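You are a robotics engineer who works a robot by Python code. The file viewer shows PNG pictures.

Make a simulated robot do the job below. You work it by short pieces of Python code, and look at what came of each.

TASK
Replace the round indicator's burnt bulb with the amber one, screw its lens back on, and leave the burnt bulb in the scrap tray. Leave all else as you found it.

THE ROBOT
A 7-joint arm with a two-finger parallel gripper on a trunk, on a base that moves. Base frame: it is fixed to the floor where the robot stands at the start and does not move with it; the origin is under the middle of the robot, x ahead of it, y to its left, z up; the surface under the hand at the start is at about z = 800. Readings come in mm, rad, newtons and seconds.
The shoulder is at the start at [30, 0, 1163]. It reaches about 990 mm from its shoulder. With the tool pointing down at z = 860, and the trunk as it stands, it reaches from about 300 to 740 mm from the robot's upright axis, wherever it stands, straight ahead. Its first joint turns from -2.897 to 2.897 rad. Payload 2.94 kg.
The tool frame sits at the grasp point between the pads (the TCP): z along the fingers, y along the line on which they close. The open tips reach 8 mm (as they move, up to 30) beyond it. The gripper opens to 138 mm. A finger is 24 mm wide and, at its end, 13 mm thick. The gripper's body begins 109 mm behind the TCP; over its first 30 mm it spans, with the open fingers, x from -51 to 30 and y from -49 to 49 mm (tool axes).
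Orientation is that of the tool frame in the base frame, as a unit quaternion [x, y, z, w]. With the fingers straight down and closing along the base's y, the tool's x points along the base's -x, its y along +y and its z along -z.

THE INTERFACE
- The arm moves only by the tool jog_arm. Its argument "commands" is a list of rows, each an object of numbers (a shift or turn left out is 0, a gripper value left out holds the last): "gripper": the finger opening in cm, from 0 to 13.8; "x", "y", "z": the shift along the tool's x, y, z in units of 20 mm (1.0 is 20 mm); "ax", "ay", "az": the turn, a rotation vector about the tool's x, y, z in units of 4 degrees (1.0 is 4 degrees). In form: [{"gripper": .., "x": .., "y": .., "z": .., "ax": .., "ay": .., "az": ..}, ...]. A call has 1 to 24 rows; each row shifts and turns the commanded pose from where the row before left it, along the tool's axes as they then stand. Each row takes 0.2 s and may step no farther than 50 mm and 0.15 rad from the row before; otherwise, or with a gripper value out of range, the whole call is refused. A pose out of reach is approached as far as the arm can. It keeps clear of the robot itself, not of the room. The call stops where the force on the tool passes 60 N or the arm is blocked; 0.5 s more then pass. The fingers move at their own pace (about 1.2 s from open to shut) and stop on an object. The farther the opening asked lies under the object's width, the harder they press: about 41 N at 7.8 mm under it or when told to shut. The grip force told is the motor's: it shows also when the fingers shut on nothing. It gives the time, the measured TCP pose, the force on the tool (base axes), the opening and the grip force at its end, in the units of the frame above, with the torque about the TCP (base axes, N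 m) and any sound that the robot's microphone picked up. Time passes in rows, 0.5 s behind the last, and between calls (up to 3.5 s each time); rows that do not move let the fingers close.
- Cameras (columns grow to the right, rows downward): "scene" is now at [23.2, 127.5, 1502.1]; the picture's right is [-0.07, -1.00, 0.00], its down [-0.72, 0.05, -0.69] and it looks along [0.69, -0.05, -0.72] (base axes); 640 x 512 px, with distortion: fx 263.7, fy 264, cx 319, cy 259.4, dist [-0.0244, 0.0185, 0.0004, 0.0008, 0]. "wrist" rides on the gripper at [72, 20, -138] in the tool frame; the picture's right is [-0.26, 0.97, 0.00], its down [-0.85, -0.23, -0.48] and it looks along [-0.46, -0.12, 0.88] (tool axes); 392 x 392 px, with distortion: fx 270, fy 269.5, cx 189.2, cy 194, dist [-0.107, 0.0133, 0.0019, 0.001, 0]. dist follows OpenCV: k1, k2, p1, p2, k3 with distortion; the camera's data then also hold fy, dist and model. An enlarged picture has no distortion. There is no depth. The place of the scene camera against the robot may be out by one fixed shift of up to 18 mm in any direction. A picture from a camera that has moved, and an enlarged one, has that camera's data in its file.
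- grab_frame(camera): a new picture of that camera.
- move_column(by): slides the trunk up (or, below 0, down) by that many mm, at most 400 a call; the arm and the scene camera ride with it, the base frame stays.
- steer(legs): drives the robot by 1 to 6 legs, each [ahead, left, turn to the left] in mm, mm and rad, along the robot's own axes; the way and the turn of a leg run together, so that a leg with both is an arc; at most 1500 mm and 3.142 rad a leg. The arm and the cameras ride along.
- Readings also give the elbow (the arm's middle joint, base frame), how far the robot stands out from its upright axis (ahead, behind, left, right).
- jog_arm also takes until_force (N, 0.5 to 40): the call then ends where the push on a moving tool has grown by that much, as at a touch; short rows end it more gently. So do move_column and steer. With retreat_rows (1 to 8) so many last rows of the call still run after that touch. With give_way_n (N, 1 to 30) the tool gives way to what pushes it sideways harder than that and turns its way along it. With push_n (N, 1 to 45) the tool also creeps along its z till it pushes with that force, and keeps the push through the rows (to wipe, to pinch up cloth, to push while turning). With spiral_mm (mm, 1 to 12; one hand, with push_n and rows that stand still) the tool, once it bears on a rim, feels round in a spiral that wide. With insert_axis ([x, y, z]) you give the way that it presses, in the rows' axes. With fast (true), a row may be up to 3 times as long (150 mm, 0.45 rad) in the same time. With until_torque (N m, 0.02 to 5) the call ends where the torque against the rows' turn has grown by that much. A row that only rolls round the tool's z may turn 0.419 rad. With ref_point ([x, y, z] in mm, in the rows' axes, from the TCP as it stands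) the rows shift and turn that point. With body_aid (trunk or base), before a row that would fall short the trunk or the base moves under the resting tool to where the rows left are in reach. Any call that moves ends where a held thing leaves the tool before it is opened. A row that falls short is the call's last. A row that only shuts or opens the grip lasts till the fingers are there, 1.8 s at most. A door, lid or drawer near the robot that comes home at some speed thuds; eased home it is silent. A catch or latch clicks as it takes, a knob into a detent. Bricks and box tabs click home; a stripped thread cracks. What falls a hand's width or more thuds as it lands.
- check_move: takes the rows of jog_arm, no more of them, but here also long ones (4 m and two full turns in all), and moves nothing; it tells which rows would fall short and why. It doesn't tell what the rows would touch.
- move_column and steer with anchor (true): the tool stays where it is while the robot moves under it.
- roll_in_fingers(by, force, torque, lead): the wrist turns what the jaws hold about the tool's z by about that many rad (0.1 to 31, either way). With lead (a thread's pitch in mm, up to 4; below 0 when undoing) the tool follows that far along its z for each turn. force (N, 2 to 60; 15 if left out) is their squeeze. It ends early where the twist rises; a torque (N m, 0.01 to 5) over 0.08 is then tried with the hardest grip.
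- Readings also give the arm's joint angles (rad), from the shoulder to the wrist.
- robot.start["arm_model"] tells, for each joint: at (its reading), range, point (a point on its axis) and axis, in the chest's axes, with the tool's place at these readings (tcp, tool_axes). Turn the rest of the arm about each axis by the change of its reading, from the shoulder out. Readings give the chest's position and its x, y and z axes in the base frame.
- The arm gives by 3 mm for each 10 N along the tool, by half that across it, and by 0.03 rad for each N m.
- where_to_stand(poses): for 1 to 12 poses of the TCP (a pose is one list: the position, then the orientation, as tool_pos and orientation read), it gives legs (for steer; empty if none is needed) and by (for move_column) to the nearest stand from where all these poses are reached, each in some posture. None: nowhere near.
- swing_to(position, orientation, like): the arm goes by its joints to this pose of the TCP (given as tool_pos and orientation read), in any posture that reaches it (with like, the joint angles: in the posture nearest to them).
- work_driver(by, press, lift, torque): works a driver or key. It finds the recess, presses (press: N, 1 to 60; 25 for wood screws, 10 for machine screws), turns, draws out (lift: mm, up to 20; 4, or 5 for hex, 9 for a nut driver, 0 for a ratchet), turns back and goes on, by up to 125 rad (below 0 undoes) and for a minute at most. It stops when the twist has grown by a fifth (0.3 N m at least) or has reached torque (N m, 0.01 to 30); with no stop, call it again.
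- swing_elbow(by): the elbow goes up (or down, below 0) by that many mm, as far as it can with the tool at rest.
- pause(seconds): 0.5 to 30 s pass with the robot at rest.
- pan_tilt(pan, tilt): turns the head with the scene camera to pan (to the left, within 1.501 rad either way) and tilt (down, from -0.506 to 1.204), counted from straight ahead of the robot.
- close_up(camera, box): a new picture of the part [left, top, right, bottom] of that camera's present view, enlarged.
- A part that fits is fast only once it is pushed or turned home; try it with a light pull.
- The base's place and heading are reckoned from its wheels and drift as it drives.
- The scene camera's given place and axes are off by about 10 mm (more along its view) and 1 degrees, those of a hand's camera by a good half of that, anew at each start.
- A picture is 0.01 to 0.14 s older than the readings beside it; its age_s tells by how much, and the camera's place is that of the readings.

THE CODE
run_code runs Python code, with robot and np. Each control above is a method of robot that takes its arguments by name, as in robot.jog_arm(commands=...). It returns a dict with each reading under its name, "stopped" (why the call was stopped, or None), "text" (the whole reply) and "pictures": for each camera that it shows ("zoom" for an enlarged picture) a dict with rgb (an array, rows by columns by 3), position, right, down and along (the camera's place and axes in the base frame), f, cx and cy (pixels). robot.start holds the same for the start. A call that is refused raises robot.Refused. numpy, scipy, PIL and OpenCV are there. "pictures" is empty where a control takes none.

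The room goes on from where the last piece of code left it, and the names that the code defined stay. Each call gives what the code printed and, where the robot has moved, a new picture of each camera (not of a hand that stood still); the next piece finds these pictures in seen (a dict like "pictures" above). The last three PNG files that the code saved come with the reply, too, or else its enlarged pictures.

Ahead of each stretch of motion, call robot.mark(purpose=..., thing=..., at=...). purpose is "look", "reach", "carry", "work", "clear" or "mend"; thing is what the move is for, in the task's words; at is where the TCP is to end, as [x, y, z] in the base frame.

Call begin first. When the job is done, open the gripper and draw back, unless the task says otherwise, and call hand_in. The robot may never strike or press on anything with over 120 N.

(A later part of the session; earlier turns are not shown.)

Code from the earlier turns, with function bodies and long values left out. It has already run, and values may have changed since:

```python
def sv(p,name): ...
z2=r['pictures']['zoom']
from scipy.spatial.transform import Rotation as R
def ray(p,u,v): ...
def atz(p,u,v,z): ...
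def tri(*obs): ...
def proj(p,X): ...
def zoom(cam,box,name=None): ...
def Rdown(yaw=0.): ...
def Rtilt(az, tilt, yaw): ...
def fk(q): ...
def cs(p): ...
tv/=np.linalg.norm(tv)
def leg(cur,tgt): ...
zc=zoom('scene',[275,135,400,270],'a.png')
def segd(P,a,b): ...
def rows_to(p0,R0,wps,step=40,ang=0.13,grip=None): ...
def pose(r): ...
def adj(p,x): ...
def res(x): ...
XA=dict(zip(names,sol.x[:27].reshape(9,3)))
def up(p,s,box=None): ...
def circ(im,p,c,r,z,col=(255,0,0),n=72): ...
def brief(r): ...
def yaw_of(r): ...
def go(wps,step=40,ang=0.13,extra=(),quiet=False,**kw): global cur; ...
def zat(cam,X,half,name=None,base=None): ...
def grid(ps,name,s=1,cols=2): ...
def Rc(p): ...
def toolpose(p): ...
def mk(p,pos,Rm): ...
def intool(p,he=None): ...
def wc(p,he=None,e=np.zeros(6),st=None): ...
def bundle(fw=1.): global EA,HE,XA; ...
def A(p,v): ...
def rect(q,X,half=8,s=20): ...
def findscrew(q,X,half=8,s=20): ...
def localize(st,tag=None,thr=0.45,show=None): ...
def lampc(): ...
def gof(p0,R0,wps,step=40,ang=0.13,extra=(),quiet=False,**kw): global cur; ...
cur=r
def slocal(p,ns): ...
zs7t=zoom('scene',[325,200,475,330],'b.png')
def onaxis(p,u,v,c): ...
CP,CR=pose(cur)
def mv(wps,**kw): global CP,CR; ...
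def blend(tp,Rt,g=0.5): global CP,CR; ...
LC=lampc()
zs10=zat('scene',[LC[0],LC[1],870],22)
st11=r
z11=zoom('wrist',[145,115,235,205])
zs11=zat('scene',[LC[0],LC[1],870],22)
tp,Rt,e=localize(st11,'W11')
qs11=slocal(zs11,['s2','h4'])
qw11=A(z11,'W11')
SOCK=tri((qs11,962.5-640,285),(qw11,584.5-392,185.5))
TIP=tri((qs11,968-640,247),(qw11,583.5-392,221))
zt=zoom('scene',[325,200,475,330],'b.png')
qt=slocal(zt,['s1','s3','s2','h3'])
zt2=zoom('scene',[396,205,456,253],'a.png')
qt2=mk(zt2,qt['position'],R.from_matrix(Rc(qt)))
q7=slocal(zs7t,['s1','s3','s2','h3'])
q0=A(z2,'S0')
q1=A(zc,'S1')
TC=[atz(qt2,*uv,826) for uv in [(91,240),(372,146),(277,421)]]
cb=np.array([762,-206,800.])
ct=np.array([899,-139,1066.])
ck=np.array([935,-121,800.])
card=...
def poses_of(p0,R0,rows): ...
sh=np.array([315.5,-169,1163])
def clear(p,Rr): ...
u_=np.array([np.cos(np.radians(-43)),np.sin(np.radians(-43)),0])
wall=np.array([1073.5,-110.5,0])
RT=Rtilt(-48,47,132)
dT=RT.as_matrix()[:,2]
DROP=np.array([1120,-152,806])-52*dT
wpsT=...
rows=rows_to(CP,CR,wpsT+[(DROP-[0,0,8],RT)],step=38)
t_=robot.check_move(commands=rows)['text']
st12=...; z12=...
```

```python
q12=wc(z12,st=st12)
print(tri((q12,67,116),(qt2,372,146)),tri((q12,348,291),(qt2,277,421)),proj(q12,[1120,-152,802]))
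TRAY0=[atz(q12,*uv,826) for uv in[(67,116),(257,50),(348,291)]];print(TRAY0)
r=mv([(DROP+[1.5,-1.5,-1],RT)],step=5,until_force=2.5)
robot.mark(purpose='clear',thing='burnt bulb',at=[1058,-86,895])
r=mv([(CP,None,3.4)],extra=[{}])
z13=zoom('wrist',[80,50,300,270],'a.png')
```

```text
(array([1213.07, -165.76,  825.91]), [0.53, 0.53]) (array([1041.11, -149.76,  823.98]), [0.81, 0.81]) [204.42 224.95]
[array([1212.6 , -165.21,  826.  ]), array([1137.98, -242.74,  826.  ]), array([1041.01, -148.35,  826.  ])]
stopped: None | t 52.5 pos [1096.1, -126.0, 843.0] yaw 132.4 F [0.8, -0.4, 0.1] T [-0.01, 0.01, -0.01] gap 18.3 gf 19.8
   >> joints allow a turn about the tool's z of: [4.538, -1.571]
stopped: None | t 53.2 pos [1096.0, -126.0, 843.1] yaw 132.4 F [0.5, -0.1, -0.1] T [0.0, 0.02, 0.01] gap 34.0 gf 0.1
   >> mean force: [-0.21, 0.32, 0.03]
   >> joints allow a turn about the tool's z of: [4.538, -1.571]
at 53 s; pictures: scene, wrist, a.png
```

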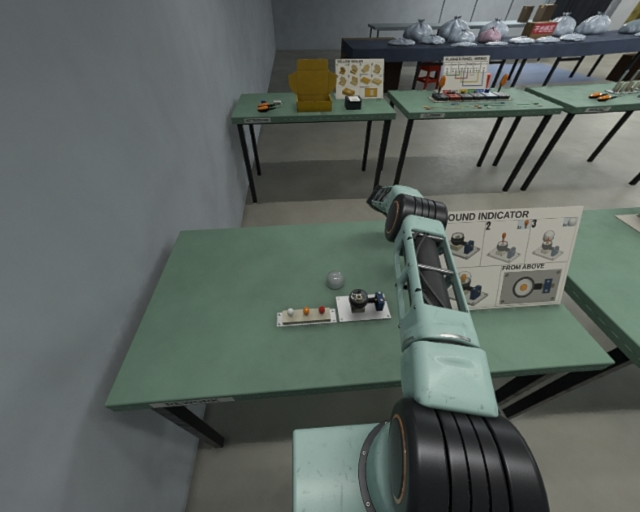

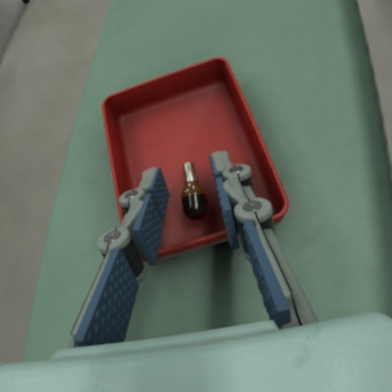

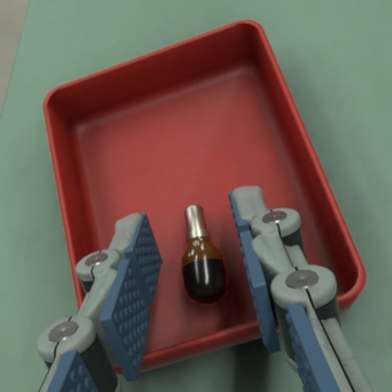

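```python
hc=sum(XA[k] for k in('h1','h2','h3','h4'))/4;AM_=hc[:2]+[0.2,0.2];print(AM_)
wps=[(CP+[-12,13,28],RT),((1055,-83,897),RT),((992,-22,932),Rtilt(-48,44,134)),((888,42,950),Rtilt(-48,28,137)),((768,92,942),Rtilt(-48,12,139)),((650,124,918),Rdown(140)),((AM_[0]+4,AM_[1],900),None),((AM_[0],AM_[1],888),None),((AM_[0],AM_[1],876),None),((AM_[0],AM_[1],864),None),((AM_[0],AM_[1],853),None)]
rows=rows_to(CP,CR,wps,step=45);print(len(rows),np.min([clear(p,Rr) for p,Rr in poses_of(CP,CR,rows)],0))
t_=robot.check_move(commands=rows)['text'];print(t_)
if t_.startswith('every'):
    robot.mark(purpose='reach',thing='amber bulb',at=[float(AM_[0]),float(AM_[1]),853])
    r=mv(wps,step=45);st14=r;print(r['joint angles'],r['elbow'])
    tp,Rt,e=localize(r,'W14')
    zat('scene',[AM_[0],AM_[1],835],22,'b.png');z14=zoom('wrist',[130,105,250,225])
    q=up(A(z14,'W14'),2);im=q['rgb'].copy()
    for z,rr,col in((828,9.3,(0,255,0)),(839,9.3,(0,0,255))):circ(im,q,AM_,rr,z,col,24)
    grid([im],'a.png',cols=1)
```

```text
[614.54 130.12]
20 [423  63  76]
every row is in reach
stopped: None | t 57.7 pos [615.3, 131.0, 852.6] yaw 139.9 F [0.2, -0.2, 0.0] T [-0.03, 0.0, 0.0] gap 34.0 gf 0.1
   >> joints allow a turn about the tool's z of: [5.585, -2.269]
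[0.129, 0.744, 0.56, 2.056, -0.757, 0.557, -1.011] [559.5, -68.3, 1409.6]
seen ['s1', 'h3', 'h4'] rms 0.22 e [ 0.01 -0.44  0.04 -0.03  0.01  0.26] 
 TCP [615.3  131.   852.96] read [615.3 131.  852.6] tool z (mrad) [ 0.4  -3.42]
at 58 s; pictures: scene, wrist, b.png, a.png
```

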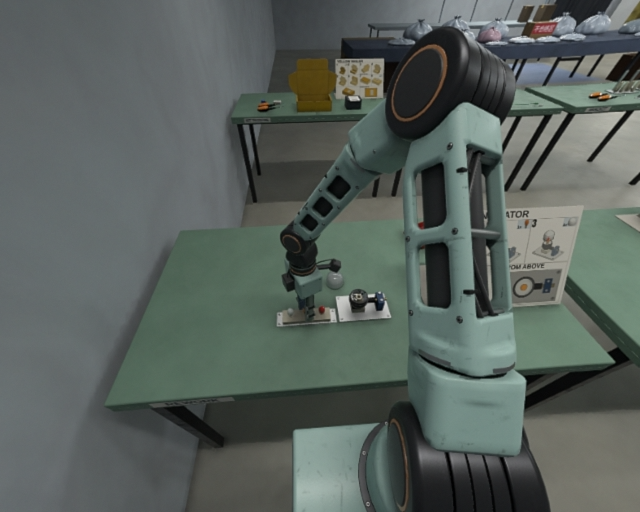

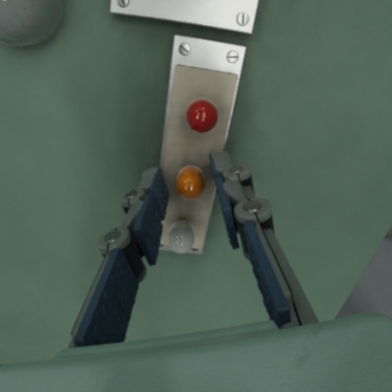

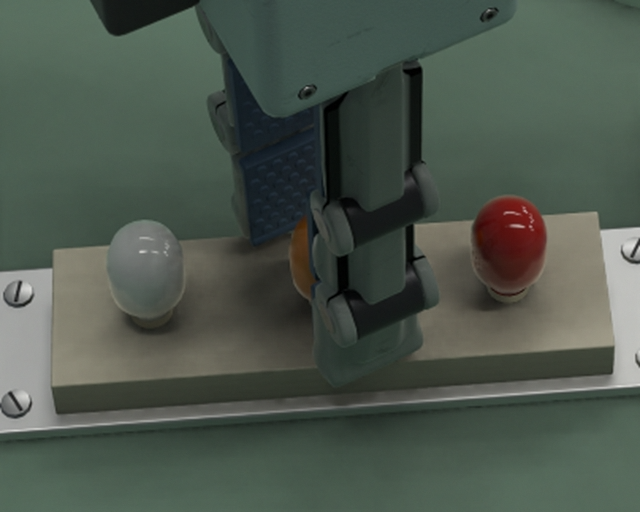

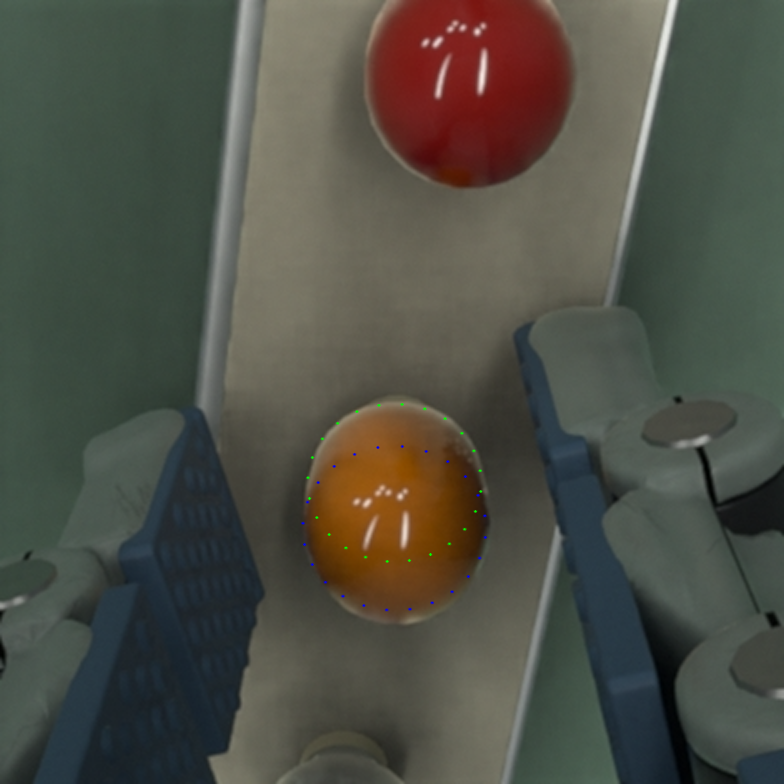

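```python
blend(tp,Rt,0.7)
r=mv([((AM_[0],AM_[1],853),Rdown(140),2.5)],extra=[{'gripper':1.2},{}]);st15=r
tp15,Rt15,e=localize(r);z15=zoom('wrist',[145,115,235,205])
robot.mark(purpose='carry',thing='amber bulb',at=[701.5,0.1,917])
r=mv([((AM_[0],AM_[1],873),None)],step=5,until_force=16)
if not r['stopped'] and 17<r['finger_gap']<20:
    SK=np.array([701.5,0.1])
    r=mv([((AM_[0]+2,AM_[1]-2,905),Rdown(144)),((630,108,932),Rdown(151)),((660,62,942),Rdown(165)),((692,14,940),Rdown(178)),((SK[0],SK[1],930),Rdown(180)),((SK[0],SK[1],922),None),((SK[0],SK[1],917),None)],step=36);st16=r
    tp,Rt,e=localize(r,'W16');z16=zoom('wrist',[155,125,221,191])
    zs16=zat('scene',[LC[0],LC[1],865],22)
    grid([z15,z16],'a.png',s=2);grid([up(zs16,3,(200,110,460,370))],'b.png',cols=1)
```

```text
stopped: None | t 58.8 pos [614.2, 131.0, 851.4] yaw 139.9 F [0.6, 0.6, 0.2] T [0.0, 0.0, -0.01] gap 18.8 gf 24.2
   >> mean force: [-0.01, -0.2, 0.24]
   >> joints allow a turn about the tool's z of: [5.585, -2.269]
seen ['s1', 'h3', 'h4'] rms 0.30 e [ 0.34 -0.3   0.7  -0.11 -0.08 -0.18] 
 TCP [614.19 130.3  852.99] read [614.2 131.  851.4] tool z (mrad) [ 1.7  -3.44]
stopped: None | t 60.0 pos [614.2, 130.2, 873.4] yaw 139.9 F [-0.6, -0.1, -0.6] T [-0.01, -0.01, 0.0] gap 18.8 gf 23.9
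   >> joints allow a turn about the tool's z of: [5.585, -2.269]
stopped: None | t 62.4 pos [700.8, 1.7, 917.0] yaw -180.0 F [0.2, 0.6, -0.1] T [-0.02, -0.03, 0.01] gap 18.8 gf 24.0
   >> joints allow a turn about the tool's z of: [6.283, -1.222]
seen ['s2', 's3', 's4', 'h4'] rms 0.65 e [ 0.9  -1.85  0.83 -0.43 -0.2   0.36] 
 TCP [702.33  -0.44 918.06] read [700.8   1.7 917. ] tool z (mrad) [ 1.81 -8.47]
at 62 s; pictures: scene, wrist, a.png, b.png
```

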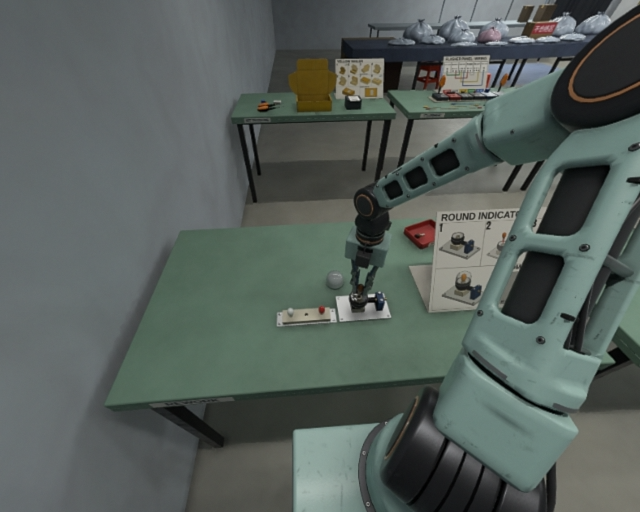

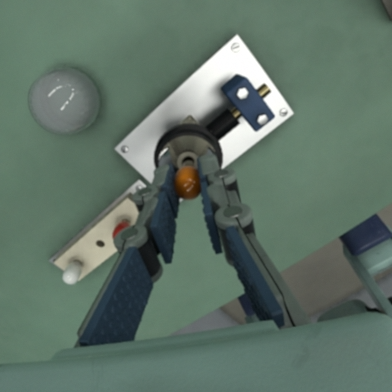

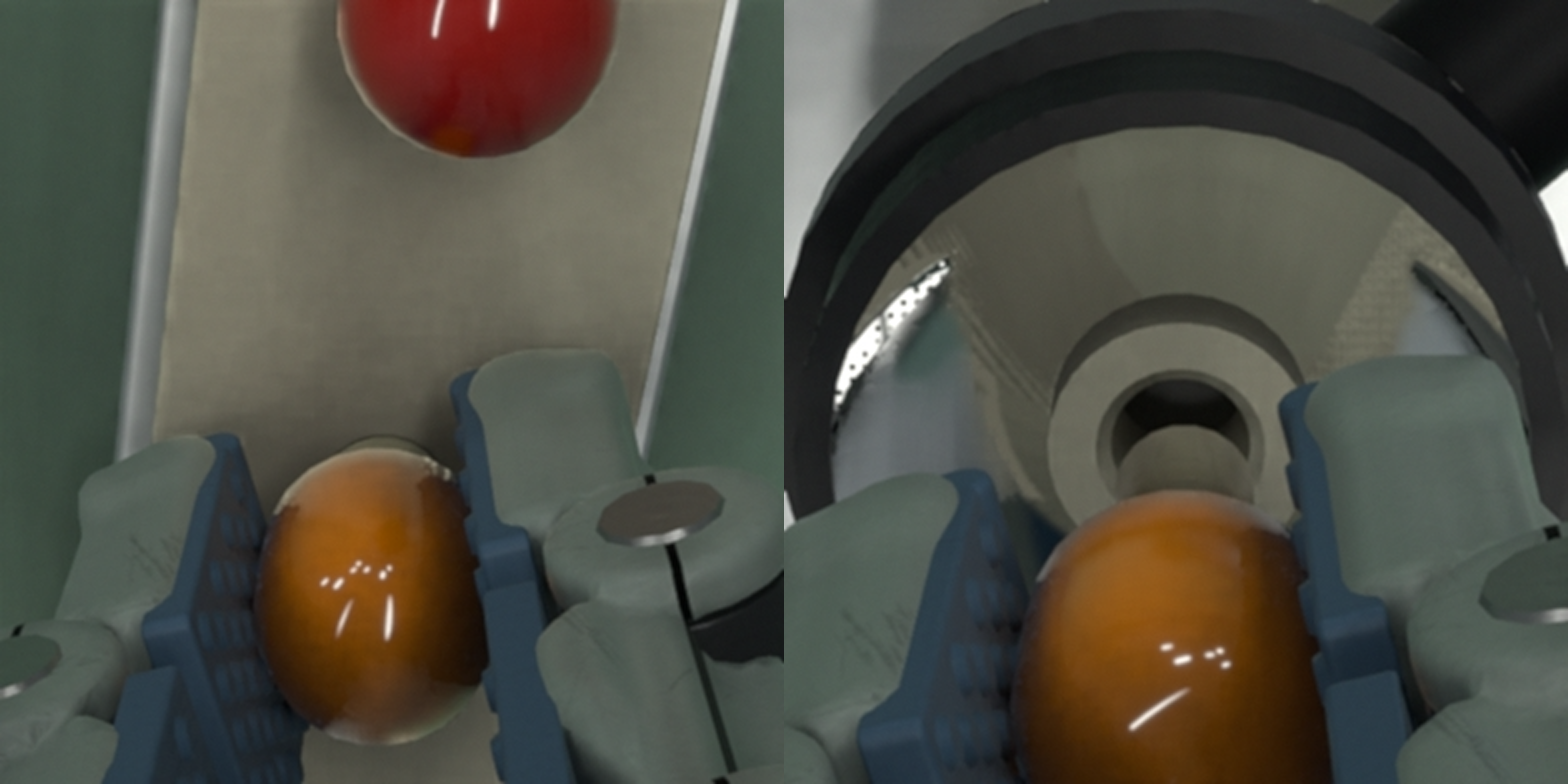

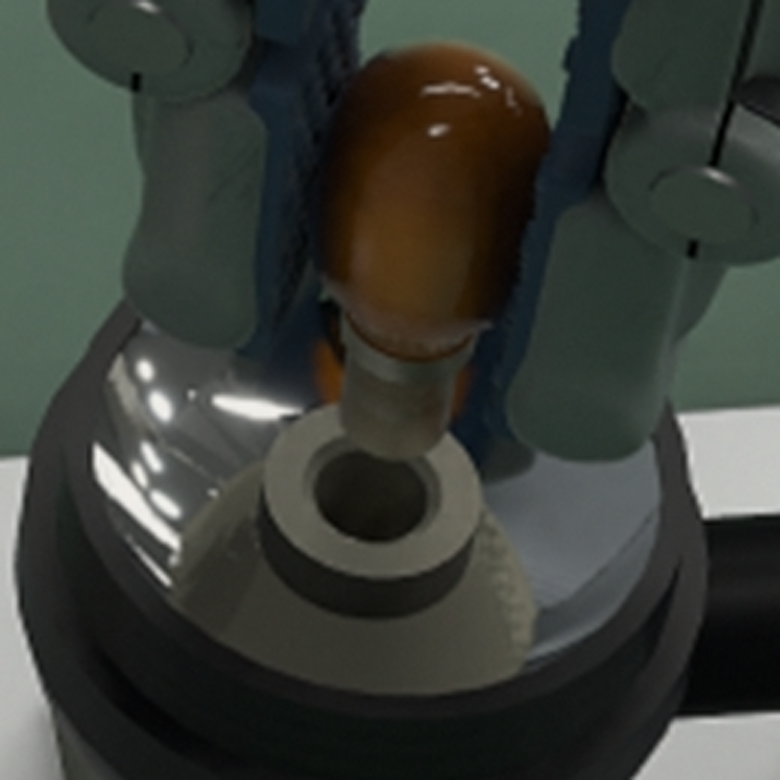

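```python
qs=up(slocal(zs16,['s2','h4']),3,(200,110,460,370));qw=up(A(z16,'W16'),2)
So=tri((qs,371,488),(qw,397,446));Ti=tri((qs,395,417),(qw,402,486));print(So,Ti,Ti[0]-So[0],Rt.inv().apply(Ti[0]-tp))
ims=[]
for q in(qs,qw):
    im=q['rgb'].copy();circ(im,q,So[0],5.5,So[0][2],(0,255,0),24);circ(im,q,Ti[0],4.4,Ti[0][2],(255,0,0),24);ims.append(im)
grid(ims,'a.png')
```

```text
scene e [-0.3  -0.25  0.03 -0.43 -0.11  1.86] 0.3870741649981418
(array([701.64,  -0.09, 859.89]), [0.13, 0.13]) (array([702.4 ,  -0.75, 869.23]), [0.03, 0.03]) [ 0.76 -0.66  9.34] [-0.02 -0.11 48.83]
at 62 s; pictures: a.png
```

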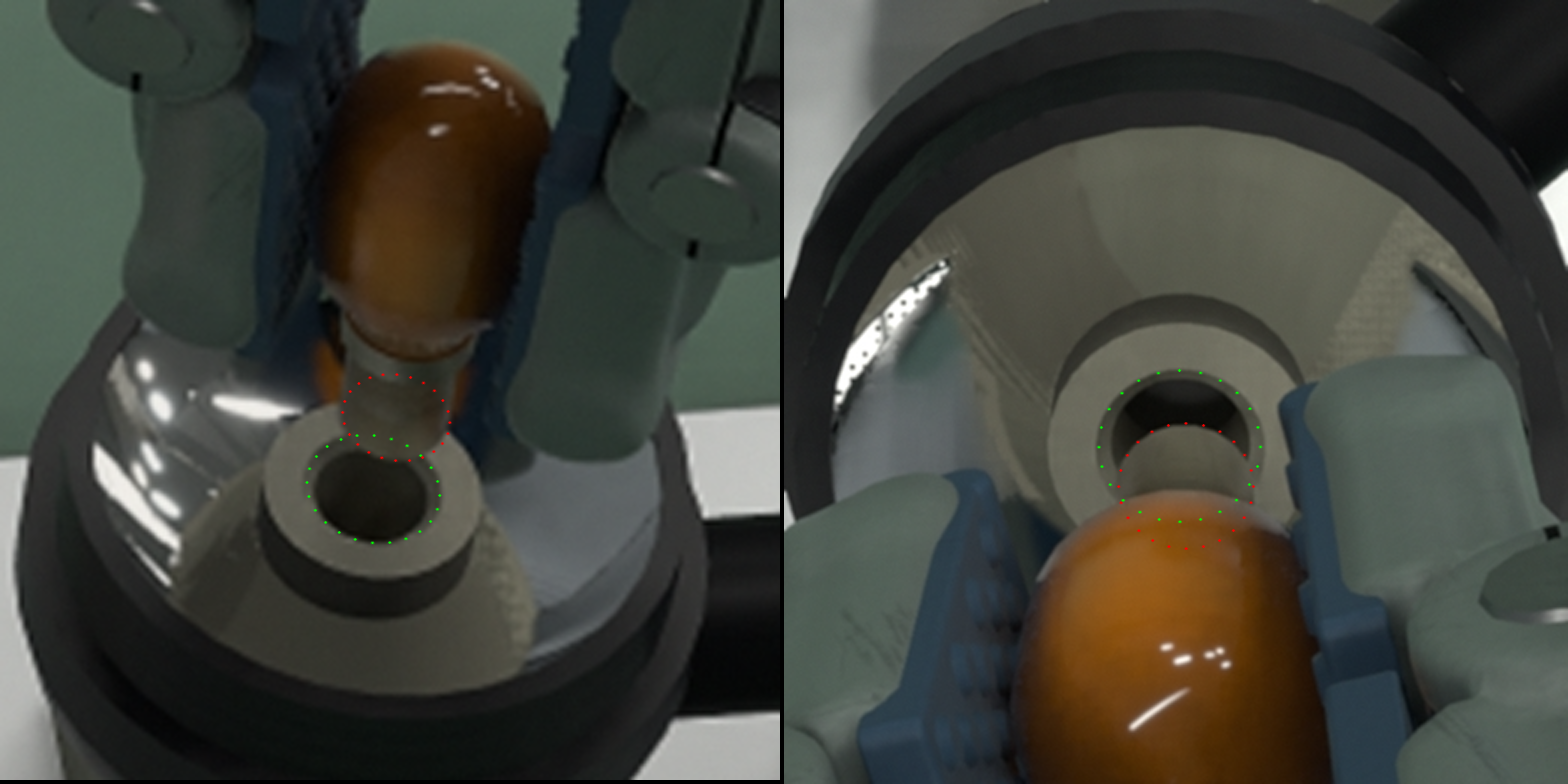

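```python
blend(tp,Rt,0.75)
SK=np.array([701.6,-0.1])
robot.mark(purpose='work',thing='amber bulb',at=[701.6,-0.1,897])
r=mv([((SK[0],SK[1],914.5),Rdown(180)),((SK[0],SK[1],894),None)],step=2.5,until_force=7);st17=r
tp,Rt,e=localize(r);z17=zoom('wrist',[155,125,221,191])
zs17=zat('scene',[LC[0],LC[1],865],22)
grid([z16,z17],'a.png',s=2);grid([up(zs17,3,(200,110,460,370)),up(zs10,3,(200,123,460,383))],'b.png')
```

```text
stopped: stopped in row 11: the force on the tool changed by as much as was asked; the commanded pose now lies on the row's line, as far along as the tool got | t 65.3 pos [700.6, 0.7, 896.4] yaw 179.8 F [-0.2, -0.1, 1.4] T [-0.03, -0.05, -0.04] gap 18.8 gf 24.3
   >> joints allow a turn about the tool's z of: [6.283, -1.222]
   >> heard: snap
   >> stopped in row 11: the force on the tool changed by as much as was asked; the commanded pose now lies on the row's line, as far along as the tool got
seen ['s2', 's3', 's4'] rms 0.55 e [ 0.91 -1.16  0.71 -0.08 -0.11  0.89] 
 TCP [701.73  -0.17 897.26] read [700.6   0.7 896.4] tool z (mrad) [-0.08 -1.67]
at 65 s; pictures: scene, wrist, a.png, b.png
```

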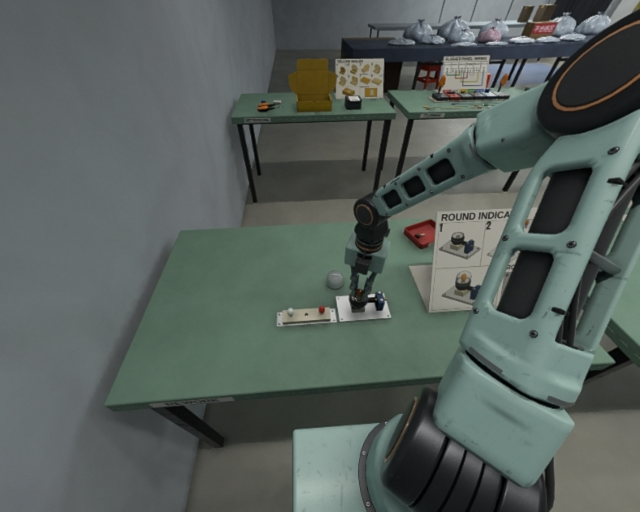

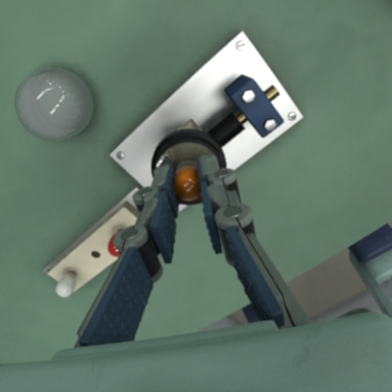

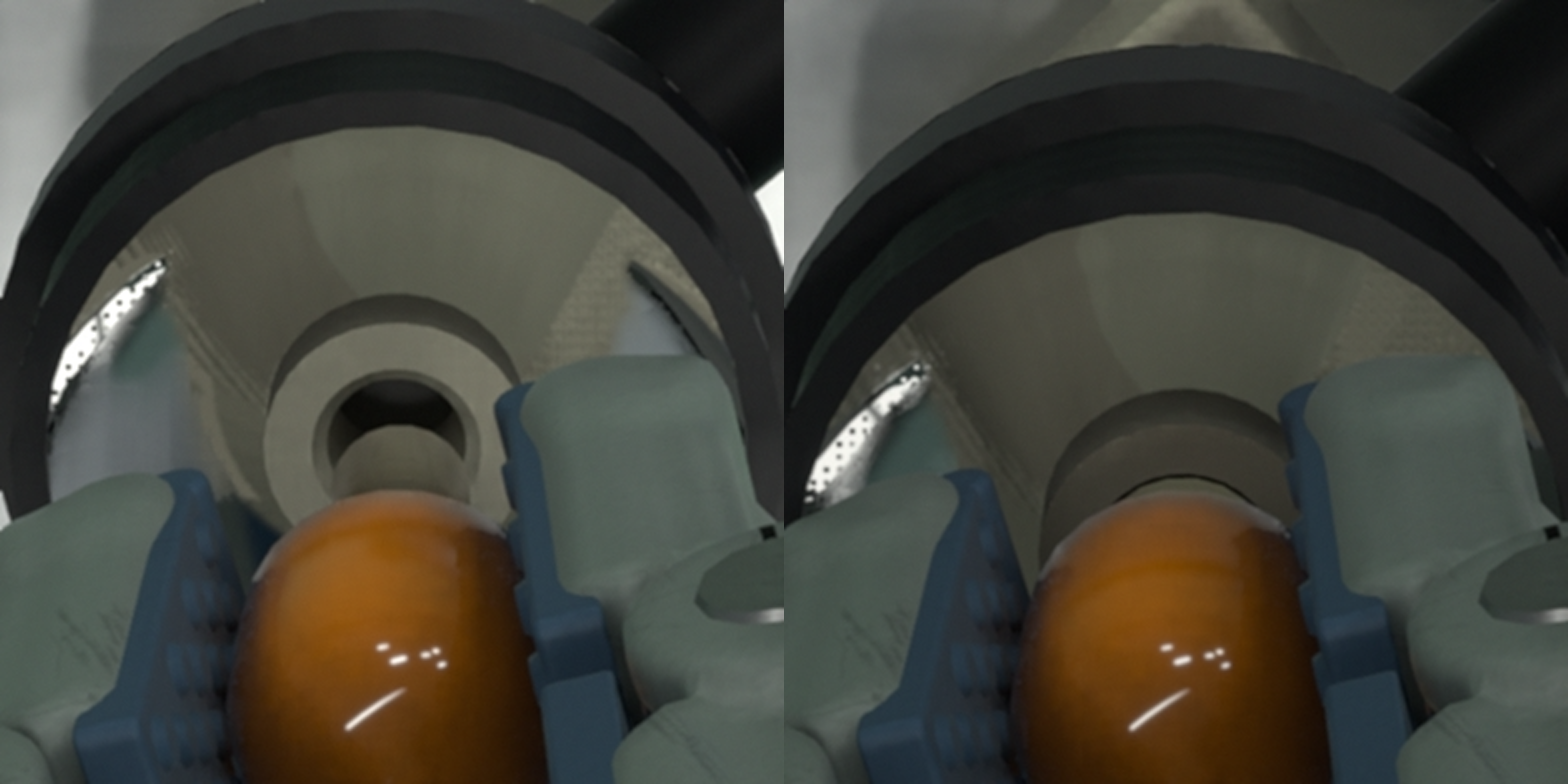

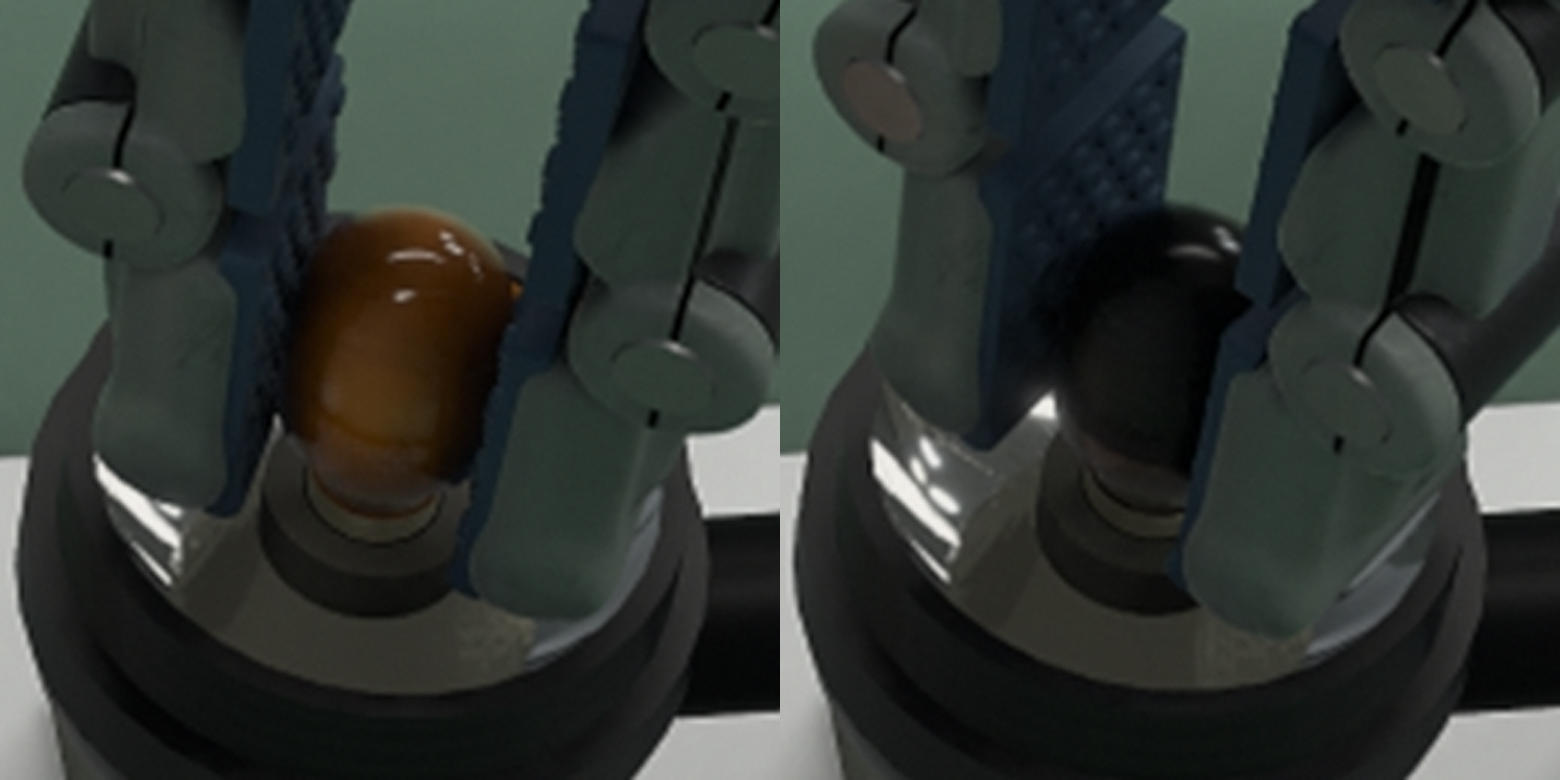

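```python
CP=np.array([SK[0],SK[1],896.9]);CR=Rdown(180)
robot.mark(purpose='work',thing='amber bulb',at=[701.6,-0.1,898])
r=mv([(CP+[0,0,1.3],None)],extra=[{},{},{}]);st18=r
tp,Rt,e=localize(r)
```

```text
stopped: None | t 66.2 pos [700.6, 0.7, 896.4] yaw 179.8 F [-0.2, 0.3, -3.1] T [-0.04, -0.04, -0.01] gap 18.8 gf 23.9
   >> mean force: [0.18, -0.21, -2.96]
   >> joints allow a turn about the tool's z of: [6.283, -1.222]
seen ['s2', 's3', 's4'] rms 0.55 e [ 0.9  -1.14  0.73 -0.14 -0.1   0.79] 
 TCP [701.72  -0.18 897.26] read [700.6   0.7 896.4] tool z (mrad) [-0.49 -1.94]
at 66 s; pictures: scene, wrist, 279_zoom.png, 280_zoom.png, 281_zoom.png
```

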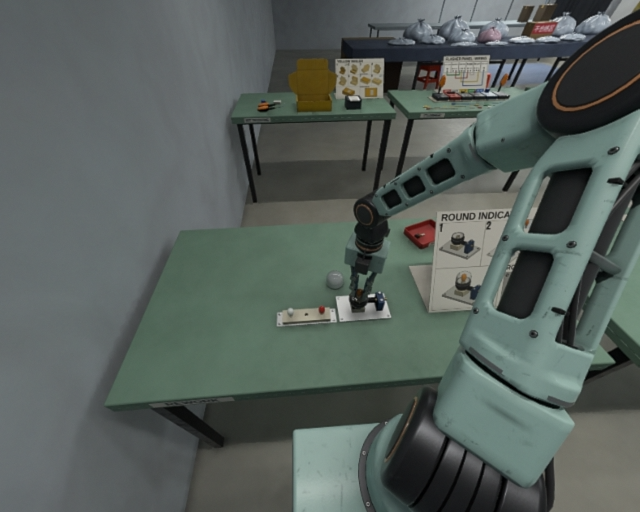

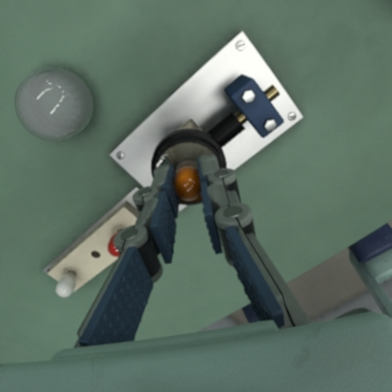

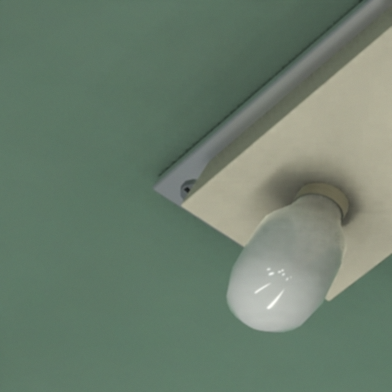

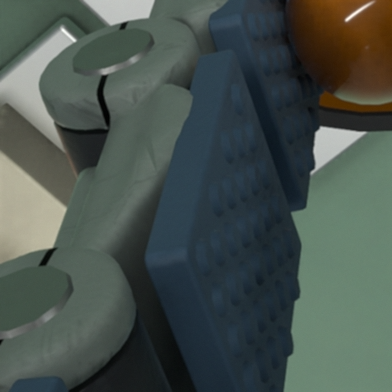

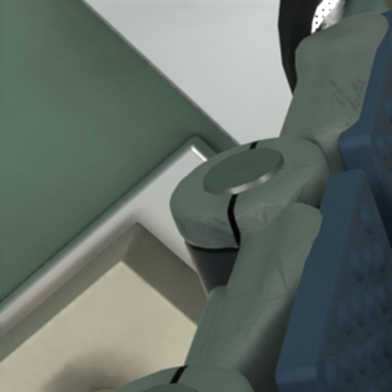

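```python
zl=zoom('wrist',[5,55,105,155]);ql=up(wc(zl,HE,e,st18),2);iml=ql['rgb'].copy()
PK=np.array([771.3,96.5])
for z,rr,col in((798,29,(255,0,0)),(819,29,(0,0,255)),(835,23,(255,255,0))):circ(iml,ql,PK,rr,z,col,36)
robot.mark(purpose='clear',thing='amber bulb',at=[702,1,932])
r=mv([(CP,None,4.0),(CP+[0,0,12],None,4.6),((702,1,932),None,5.6)],step=25)
robot.mark(purpose='reach',thing="round indicator's lens",at=[771.3,96.5,832.5])
r=mv([((722,29,936),Rdown(179),7.0),((748,64,924),Rdown(178),7.6),((767,90,902),Rdown(176),7.6),((PK[0],PK[1],882),None),((PK[0],PK[1],864),None),((PK[0],PK[1],847),None),((PK[0],PK[1],832.5),None)],step=46);st19=r
z19=zoom('wrist',[100,95,280,275]);q=up(intool(z19),2);im=q['rgb'].copy()
for z,rr,col in((34,29,(255,0,0)),(13,29,(0,0,255)),(-3,23,(255,255,0))):circ(im,q,(0,0),rr,z,col,48)
grid([iml,im],'a.png');zat('scene',[745,60,830],32,'b.png');print(toolpose(z19)[0],r['orientation'])
```

```text
stopped: None | t 67.7 pos [702.1, 1.2, 930.2] yaw 179.9 F [0.0, 0.0, 0.1] T [0.01, 0.02, -0.03] gap 55.7 gf 0.1
   >> joints allow a turn about the tool's z of: [6.283, -1.222]
stopped: None | t 69.6 pos [769.8, 98.4, 831.2] yaw 176.1 F [0.0, -0.8, 0.0] T [0.03, -0.02, 0.0] gap 76.0 gf 0.1
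   >> joints allow a turn about the tool's z of: [6.283, -1.222]
[769.68  98.49 831.88] [0.999, -0.034, -0.001, -0.001]
at 70 s; pictures: scene, wrist, a.png, b.png
```

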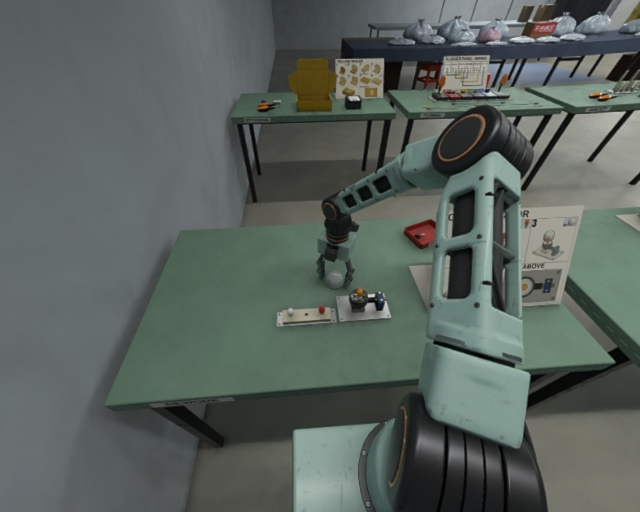

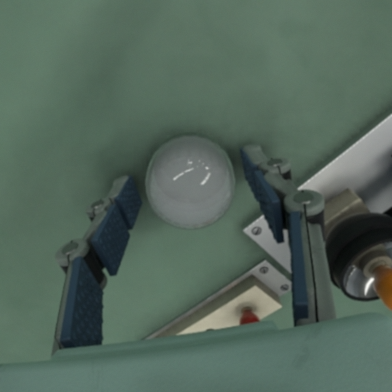

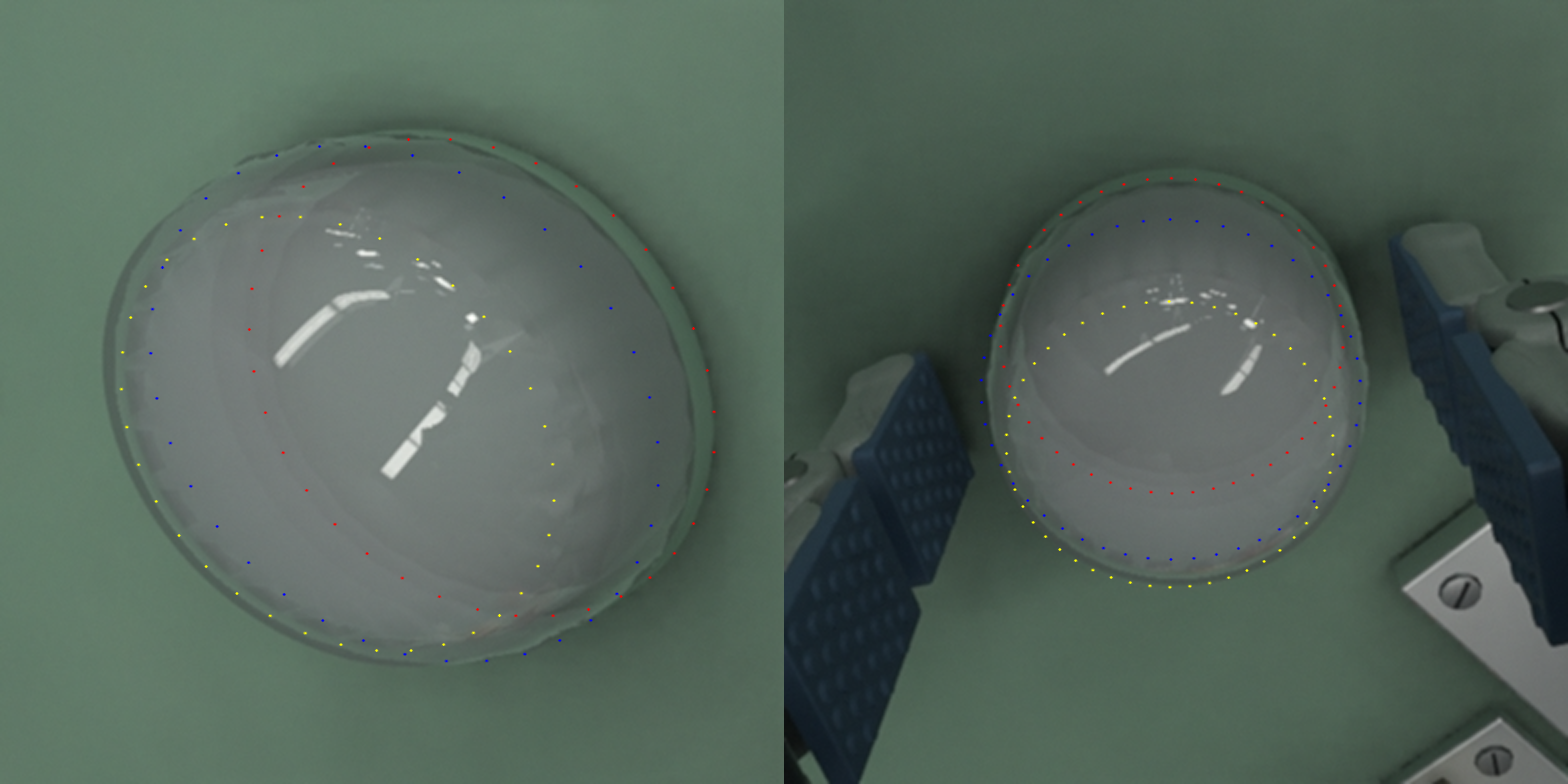

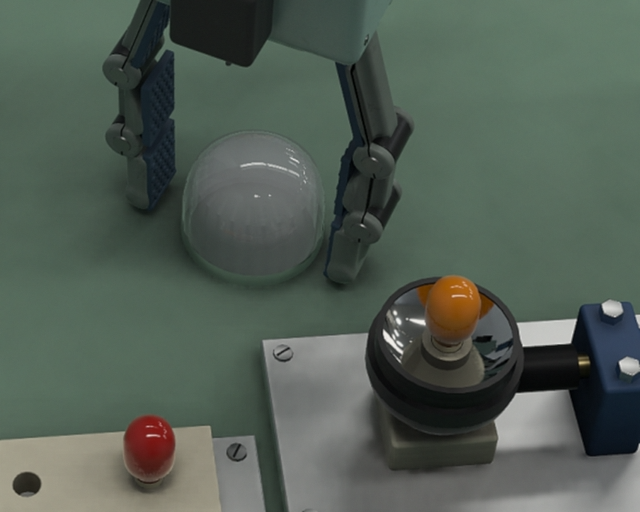

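```python
r=mv([(CP+[1.25,-1.35,0],None,6.4)],extra=[{'gripper':5.15},{}])
CP=np.array([771.4,96.5,832.2])
robot.mark(purpose='carry',thing="round indicator's lens",at=[701.6,-0.1,895])
r=mv([((771,96,862),None),((768,91,900),Rdown(177)),((756,75,930),Rdown(178)),((731,41,944),Rdown(179)),((707,8,945),Rdown(180)),((SK[0],SK[1],938),None),((SK[0],SK[1],926),None),((SK[0],SK[1],913),None),((SK[0],SK[1],901),None)],step=46);st20=r
tp,Rt,e=localize(r,'W20')
z20=zoom('wrist',[100,95,280,275]);q=up(intool(z20),2);im=q['rgb'].copy()
for z,rr,col in((34,29,(255,0,0)),(13,29,(0,0,255)),(-3,23,(255,255,0))):circ(im,q,(0,0),rr,z,col,48)
zs20=zat('scene',[LC[0],LC[1],870],22)
q2=up(slocal(zs20,['s2','h4']),2,(130,50,522,442));im2=q2['rgb'].copy()
for z,rr,col in((tp[2]-34,29,(0,255,0)),(tp[2]+3,23,(255,255,0))):circ(im2,q2,SK,rr,z,col,48)
grid([im,im2],'a.png')
```

```text
stopped: None | t 70.4 pos [771.2, 97.2, 831.9] yaw 176.0 F [-0.4, 1.0, 0.8] T [-0.01, -0.03, -0.02] gap 56.1 gf 20.2
   >> mean force: [0.39, 0.11, 0.63]
   >> joints allow a turn about the tool's z of: [6.283, -1.222]
stopped: None | t 72.6 pos [702.2, 0.4, 901.1] yaw -179.7 F [0.3, -1.0, -0.9] T [0.0, -0.02, -0.01] gap 56.1 gf 19.7
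   >> joints allow a turn about the tool's z of: [6.283, -1.222]
seen ['s1', 's2', 's3', 's4', 'h3'] rms 0.48 e [ 0.76 -1.47  0.14 -0.31 -0.21 -0.54] 
 TCP [702.82  -0.88 901.58] read [702.2   0.4 901.1] tool z (mrad) [-0.33  0.75]
scene e [-0.28 -0.15  0.04 -0.24 -0.14  1.49] 0.35594295355378697
at 73 s; pictures: scene, wrist, a.png
```

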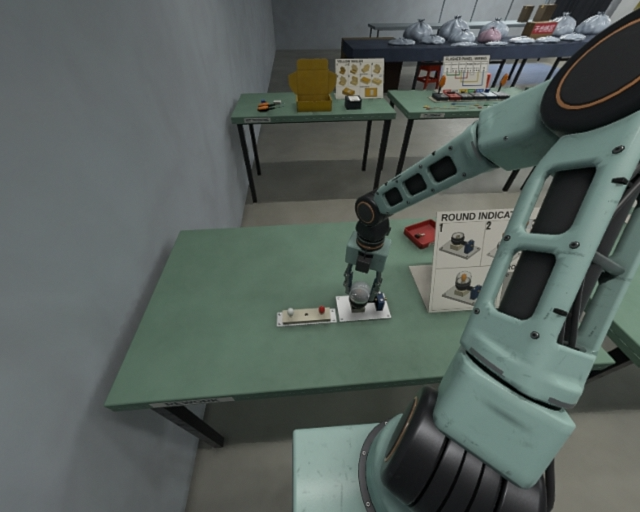

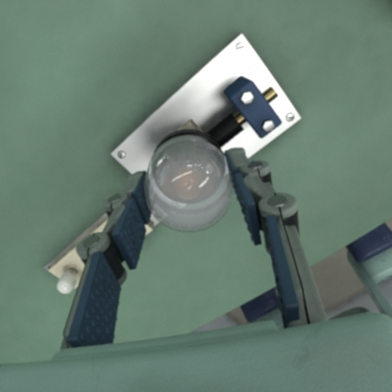

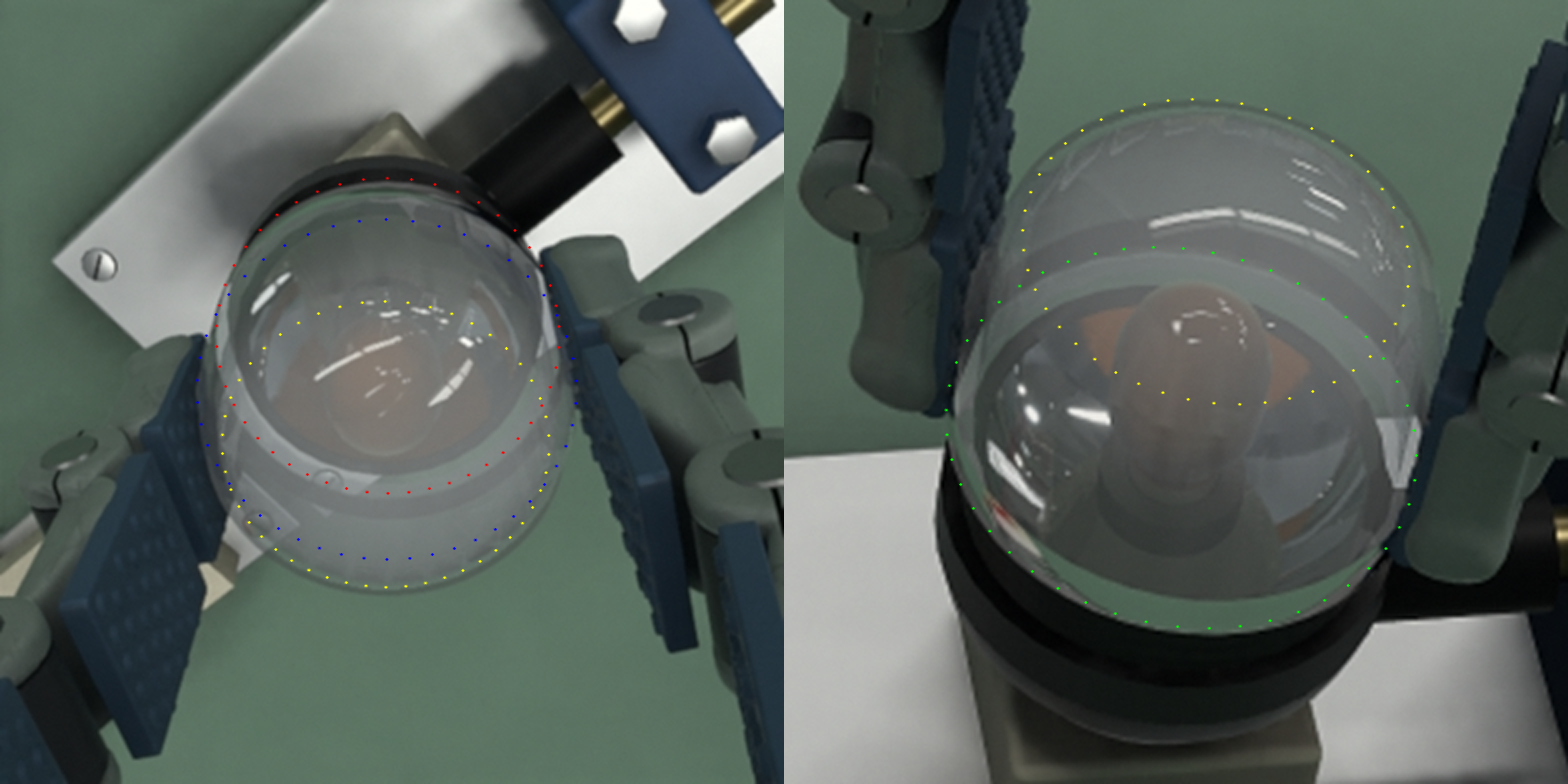

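```python
blend(tp,Rt,0.7)
r=mv([((701.75,-0.05,899),Rdown(180)),((701.75,-0.05,888),None)],step=2,until_force=4);st21=r
tp,Rt,e=localize(r)
zs21=zat('scene',[LC[0],LC[1],870],22)
q2=up(slocal(zs21,['s2','h4']),2,(130,50,522,442));im2=q2['rgb'].copy()
for z,rr,col in((tp[2]-34,29,(0,255,0)),(855,29,(255,0,0))):circ(im2,q2,SK,rr,z,col,48)
z21=zoom('wrist',[100,95,280,275]);q=up(intool(z21),2);im=q['rgb'].copy()
for z,rr,col in((34,29,(255,0,0)),(13,29,(0,0,255)),(-3,23,(255,255,0))):circ(im,q,(0,0),rr,z,col,48)
grid([im,im2],'a.png')
```

```text
stopped: stopped in row 4: the force on the tool changed by as much as was asked; the commanded pose now lies on the row's line, as far along as the tool got | t 74.0 pos [700.8, -1.1, 897.0] yaw 179.8 F [0.0, 0.4, 1.1] T [-0.06, 0.0, 0.01] gap 56.1 gf 19.8
   >> joints allow a turn about the tool's z of: [6.283, -1.222]
   >> stopped in row 4: the force on the tool changed by as much as was asked; the commanded pose now lies on the row's line, as far along as the tool got
seen ['s1', 's2', 's3', 's4', 'h3'] rms 0.35 e [ 0.38 -0.29  0.39 -0.2  -0.31  0.23] 
 TCP [701.8   -0.9  898.71] read [700.8  -1.1 897. ] tool z (mrad) [-2.21  1.34]
scene e [-0.27 -0.16  0.04 -0.26 -0.16  1.45] 0.3543799744374253
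at 74 s; pictures: scene, wrist, a.png
```

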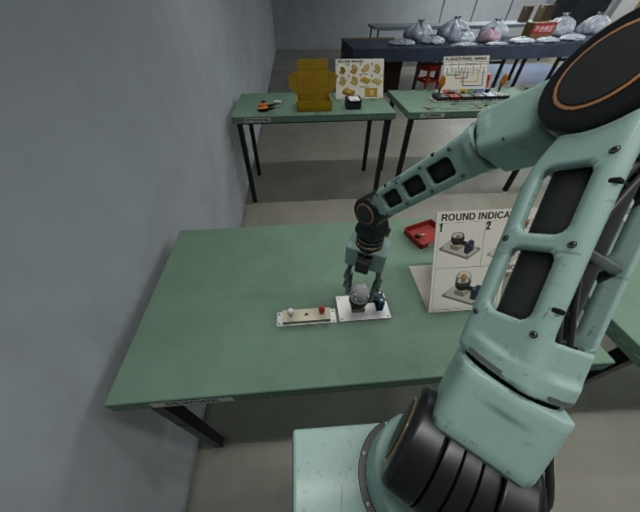

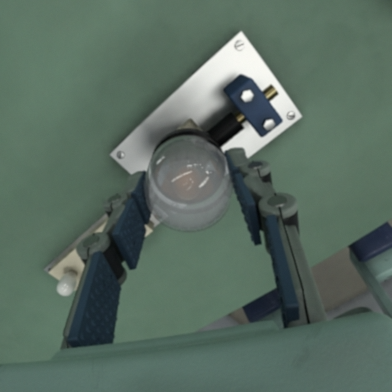

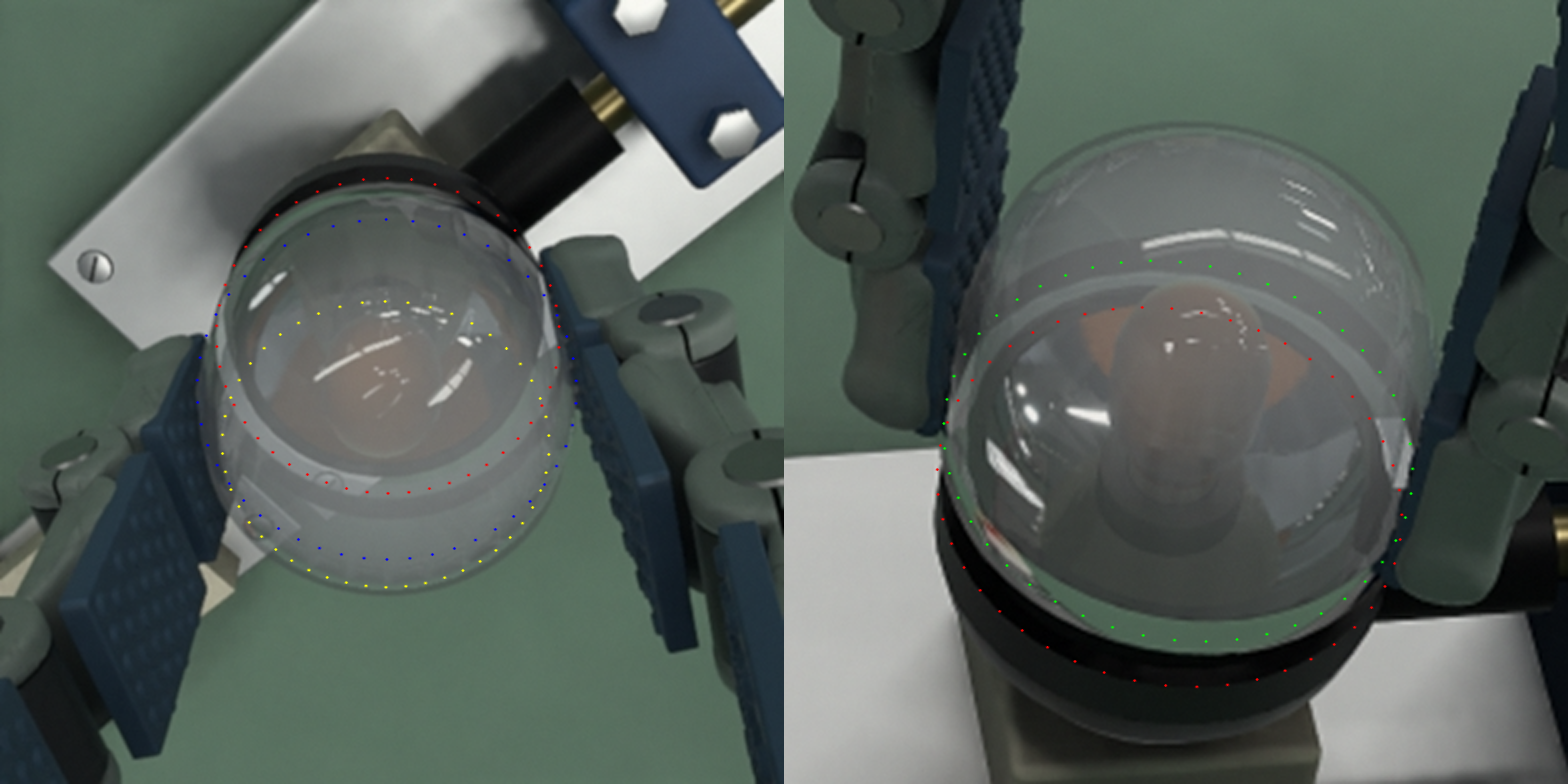

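```python
qs=up(slocal(zs21,['s2','h4']),3,(190,130,470,410));z21b=zoom('wrist',[135,120,245,230]);qw=up(wc(z21b,HE,e,st21),2)
ims=[]
for q in(qs,qw):
    im=np.clip((q['rgb'].astype(float)-30)*2,0,255).astype(np.uint8);im=np.ascontiguousarray(im)
    circ(im,q,SK,25.3,863.3,(255,0,0),48);circ(im,q,(700.5,-0.8),29,863.6,(0,255,0),48);ims.append(im)
grid(ims,'a.png')
```

```text
scene e [-0.27 -0.16  0.04 -0.26 -0.16  1.45] 0.3543799744374253
at 74 s; pictures: a.png
```

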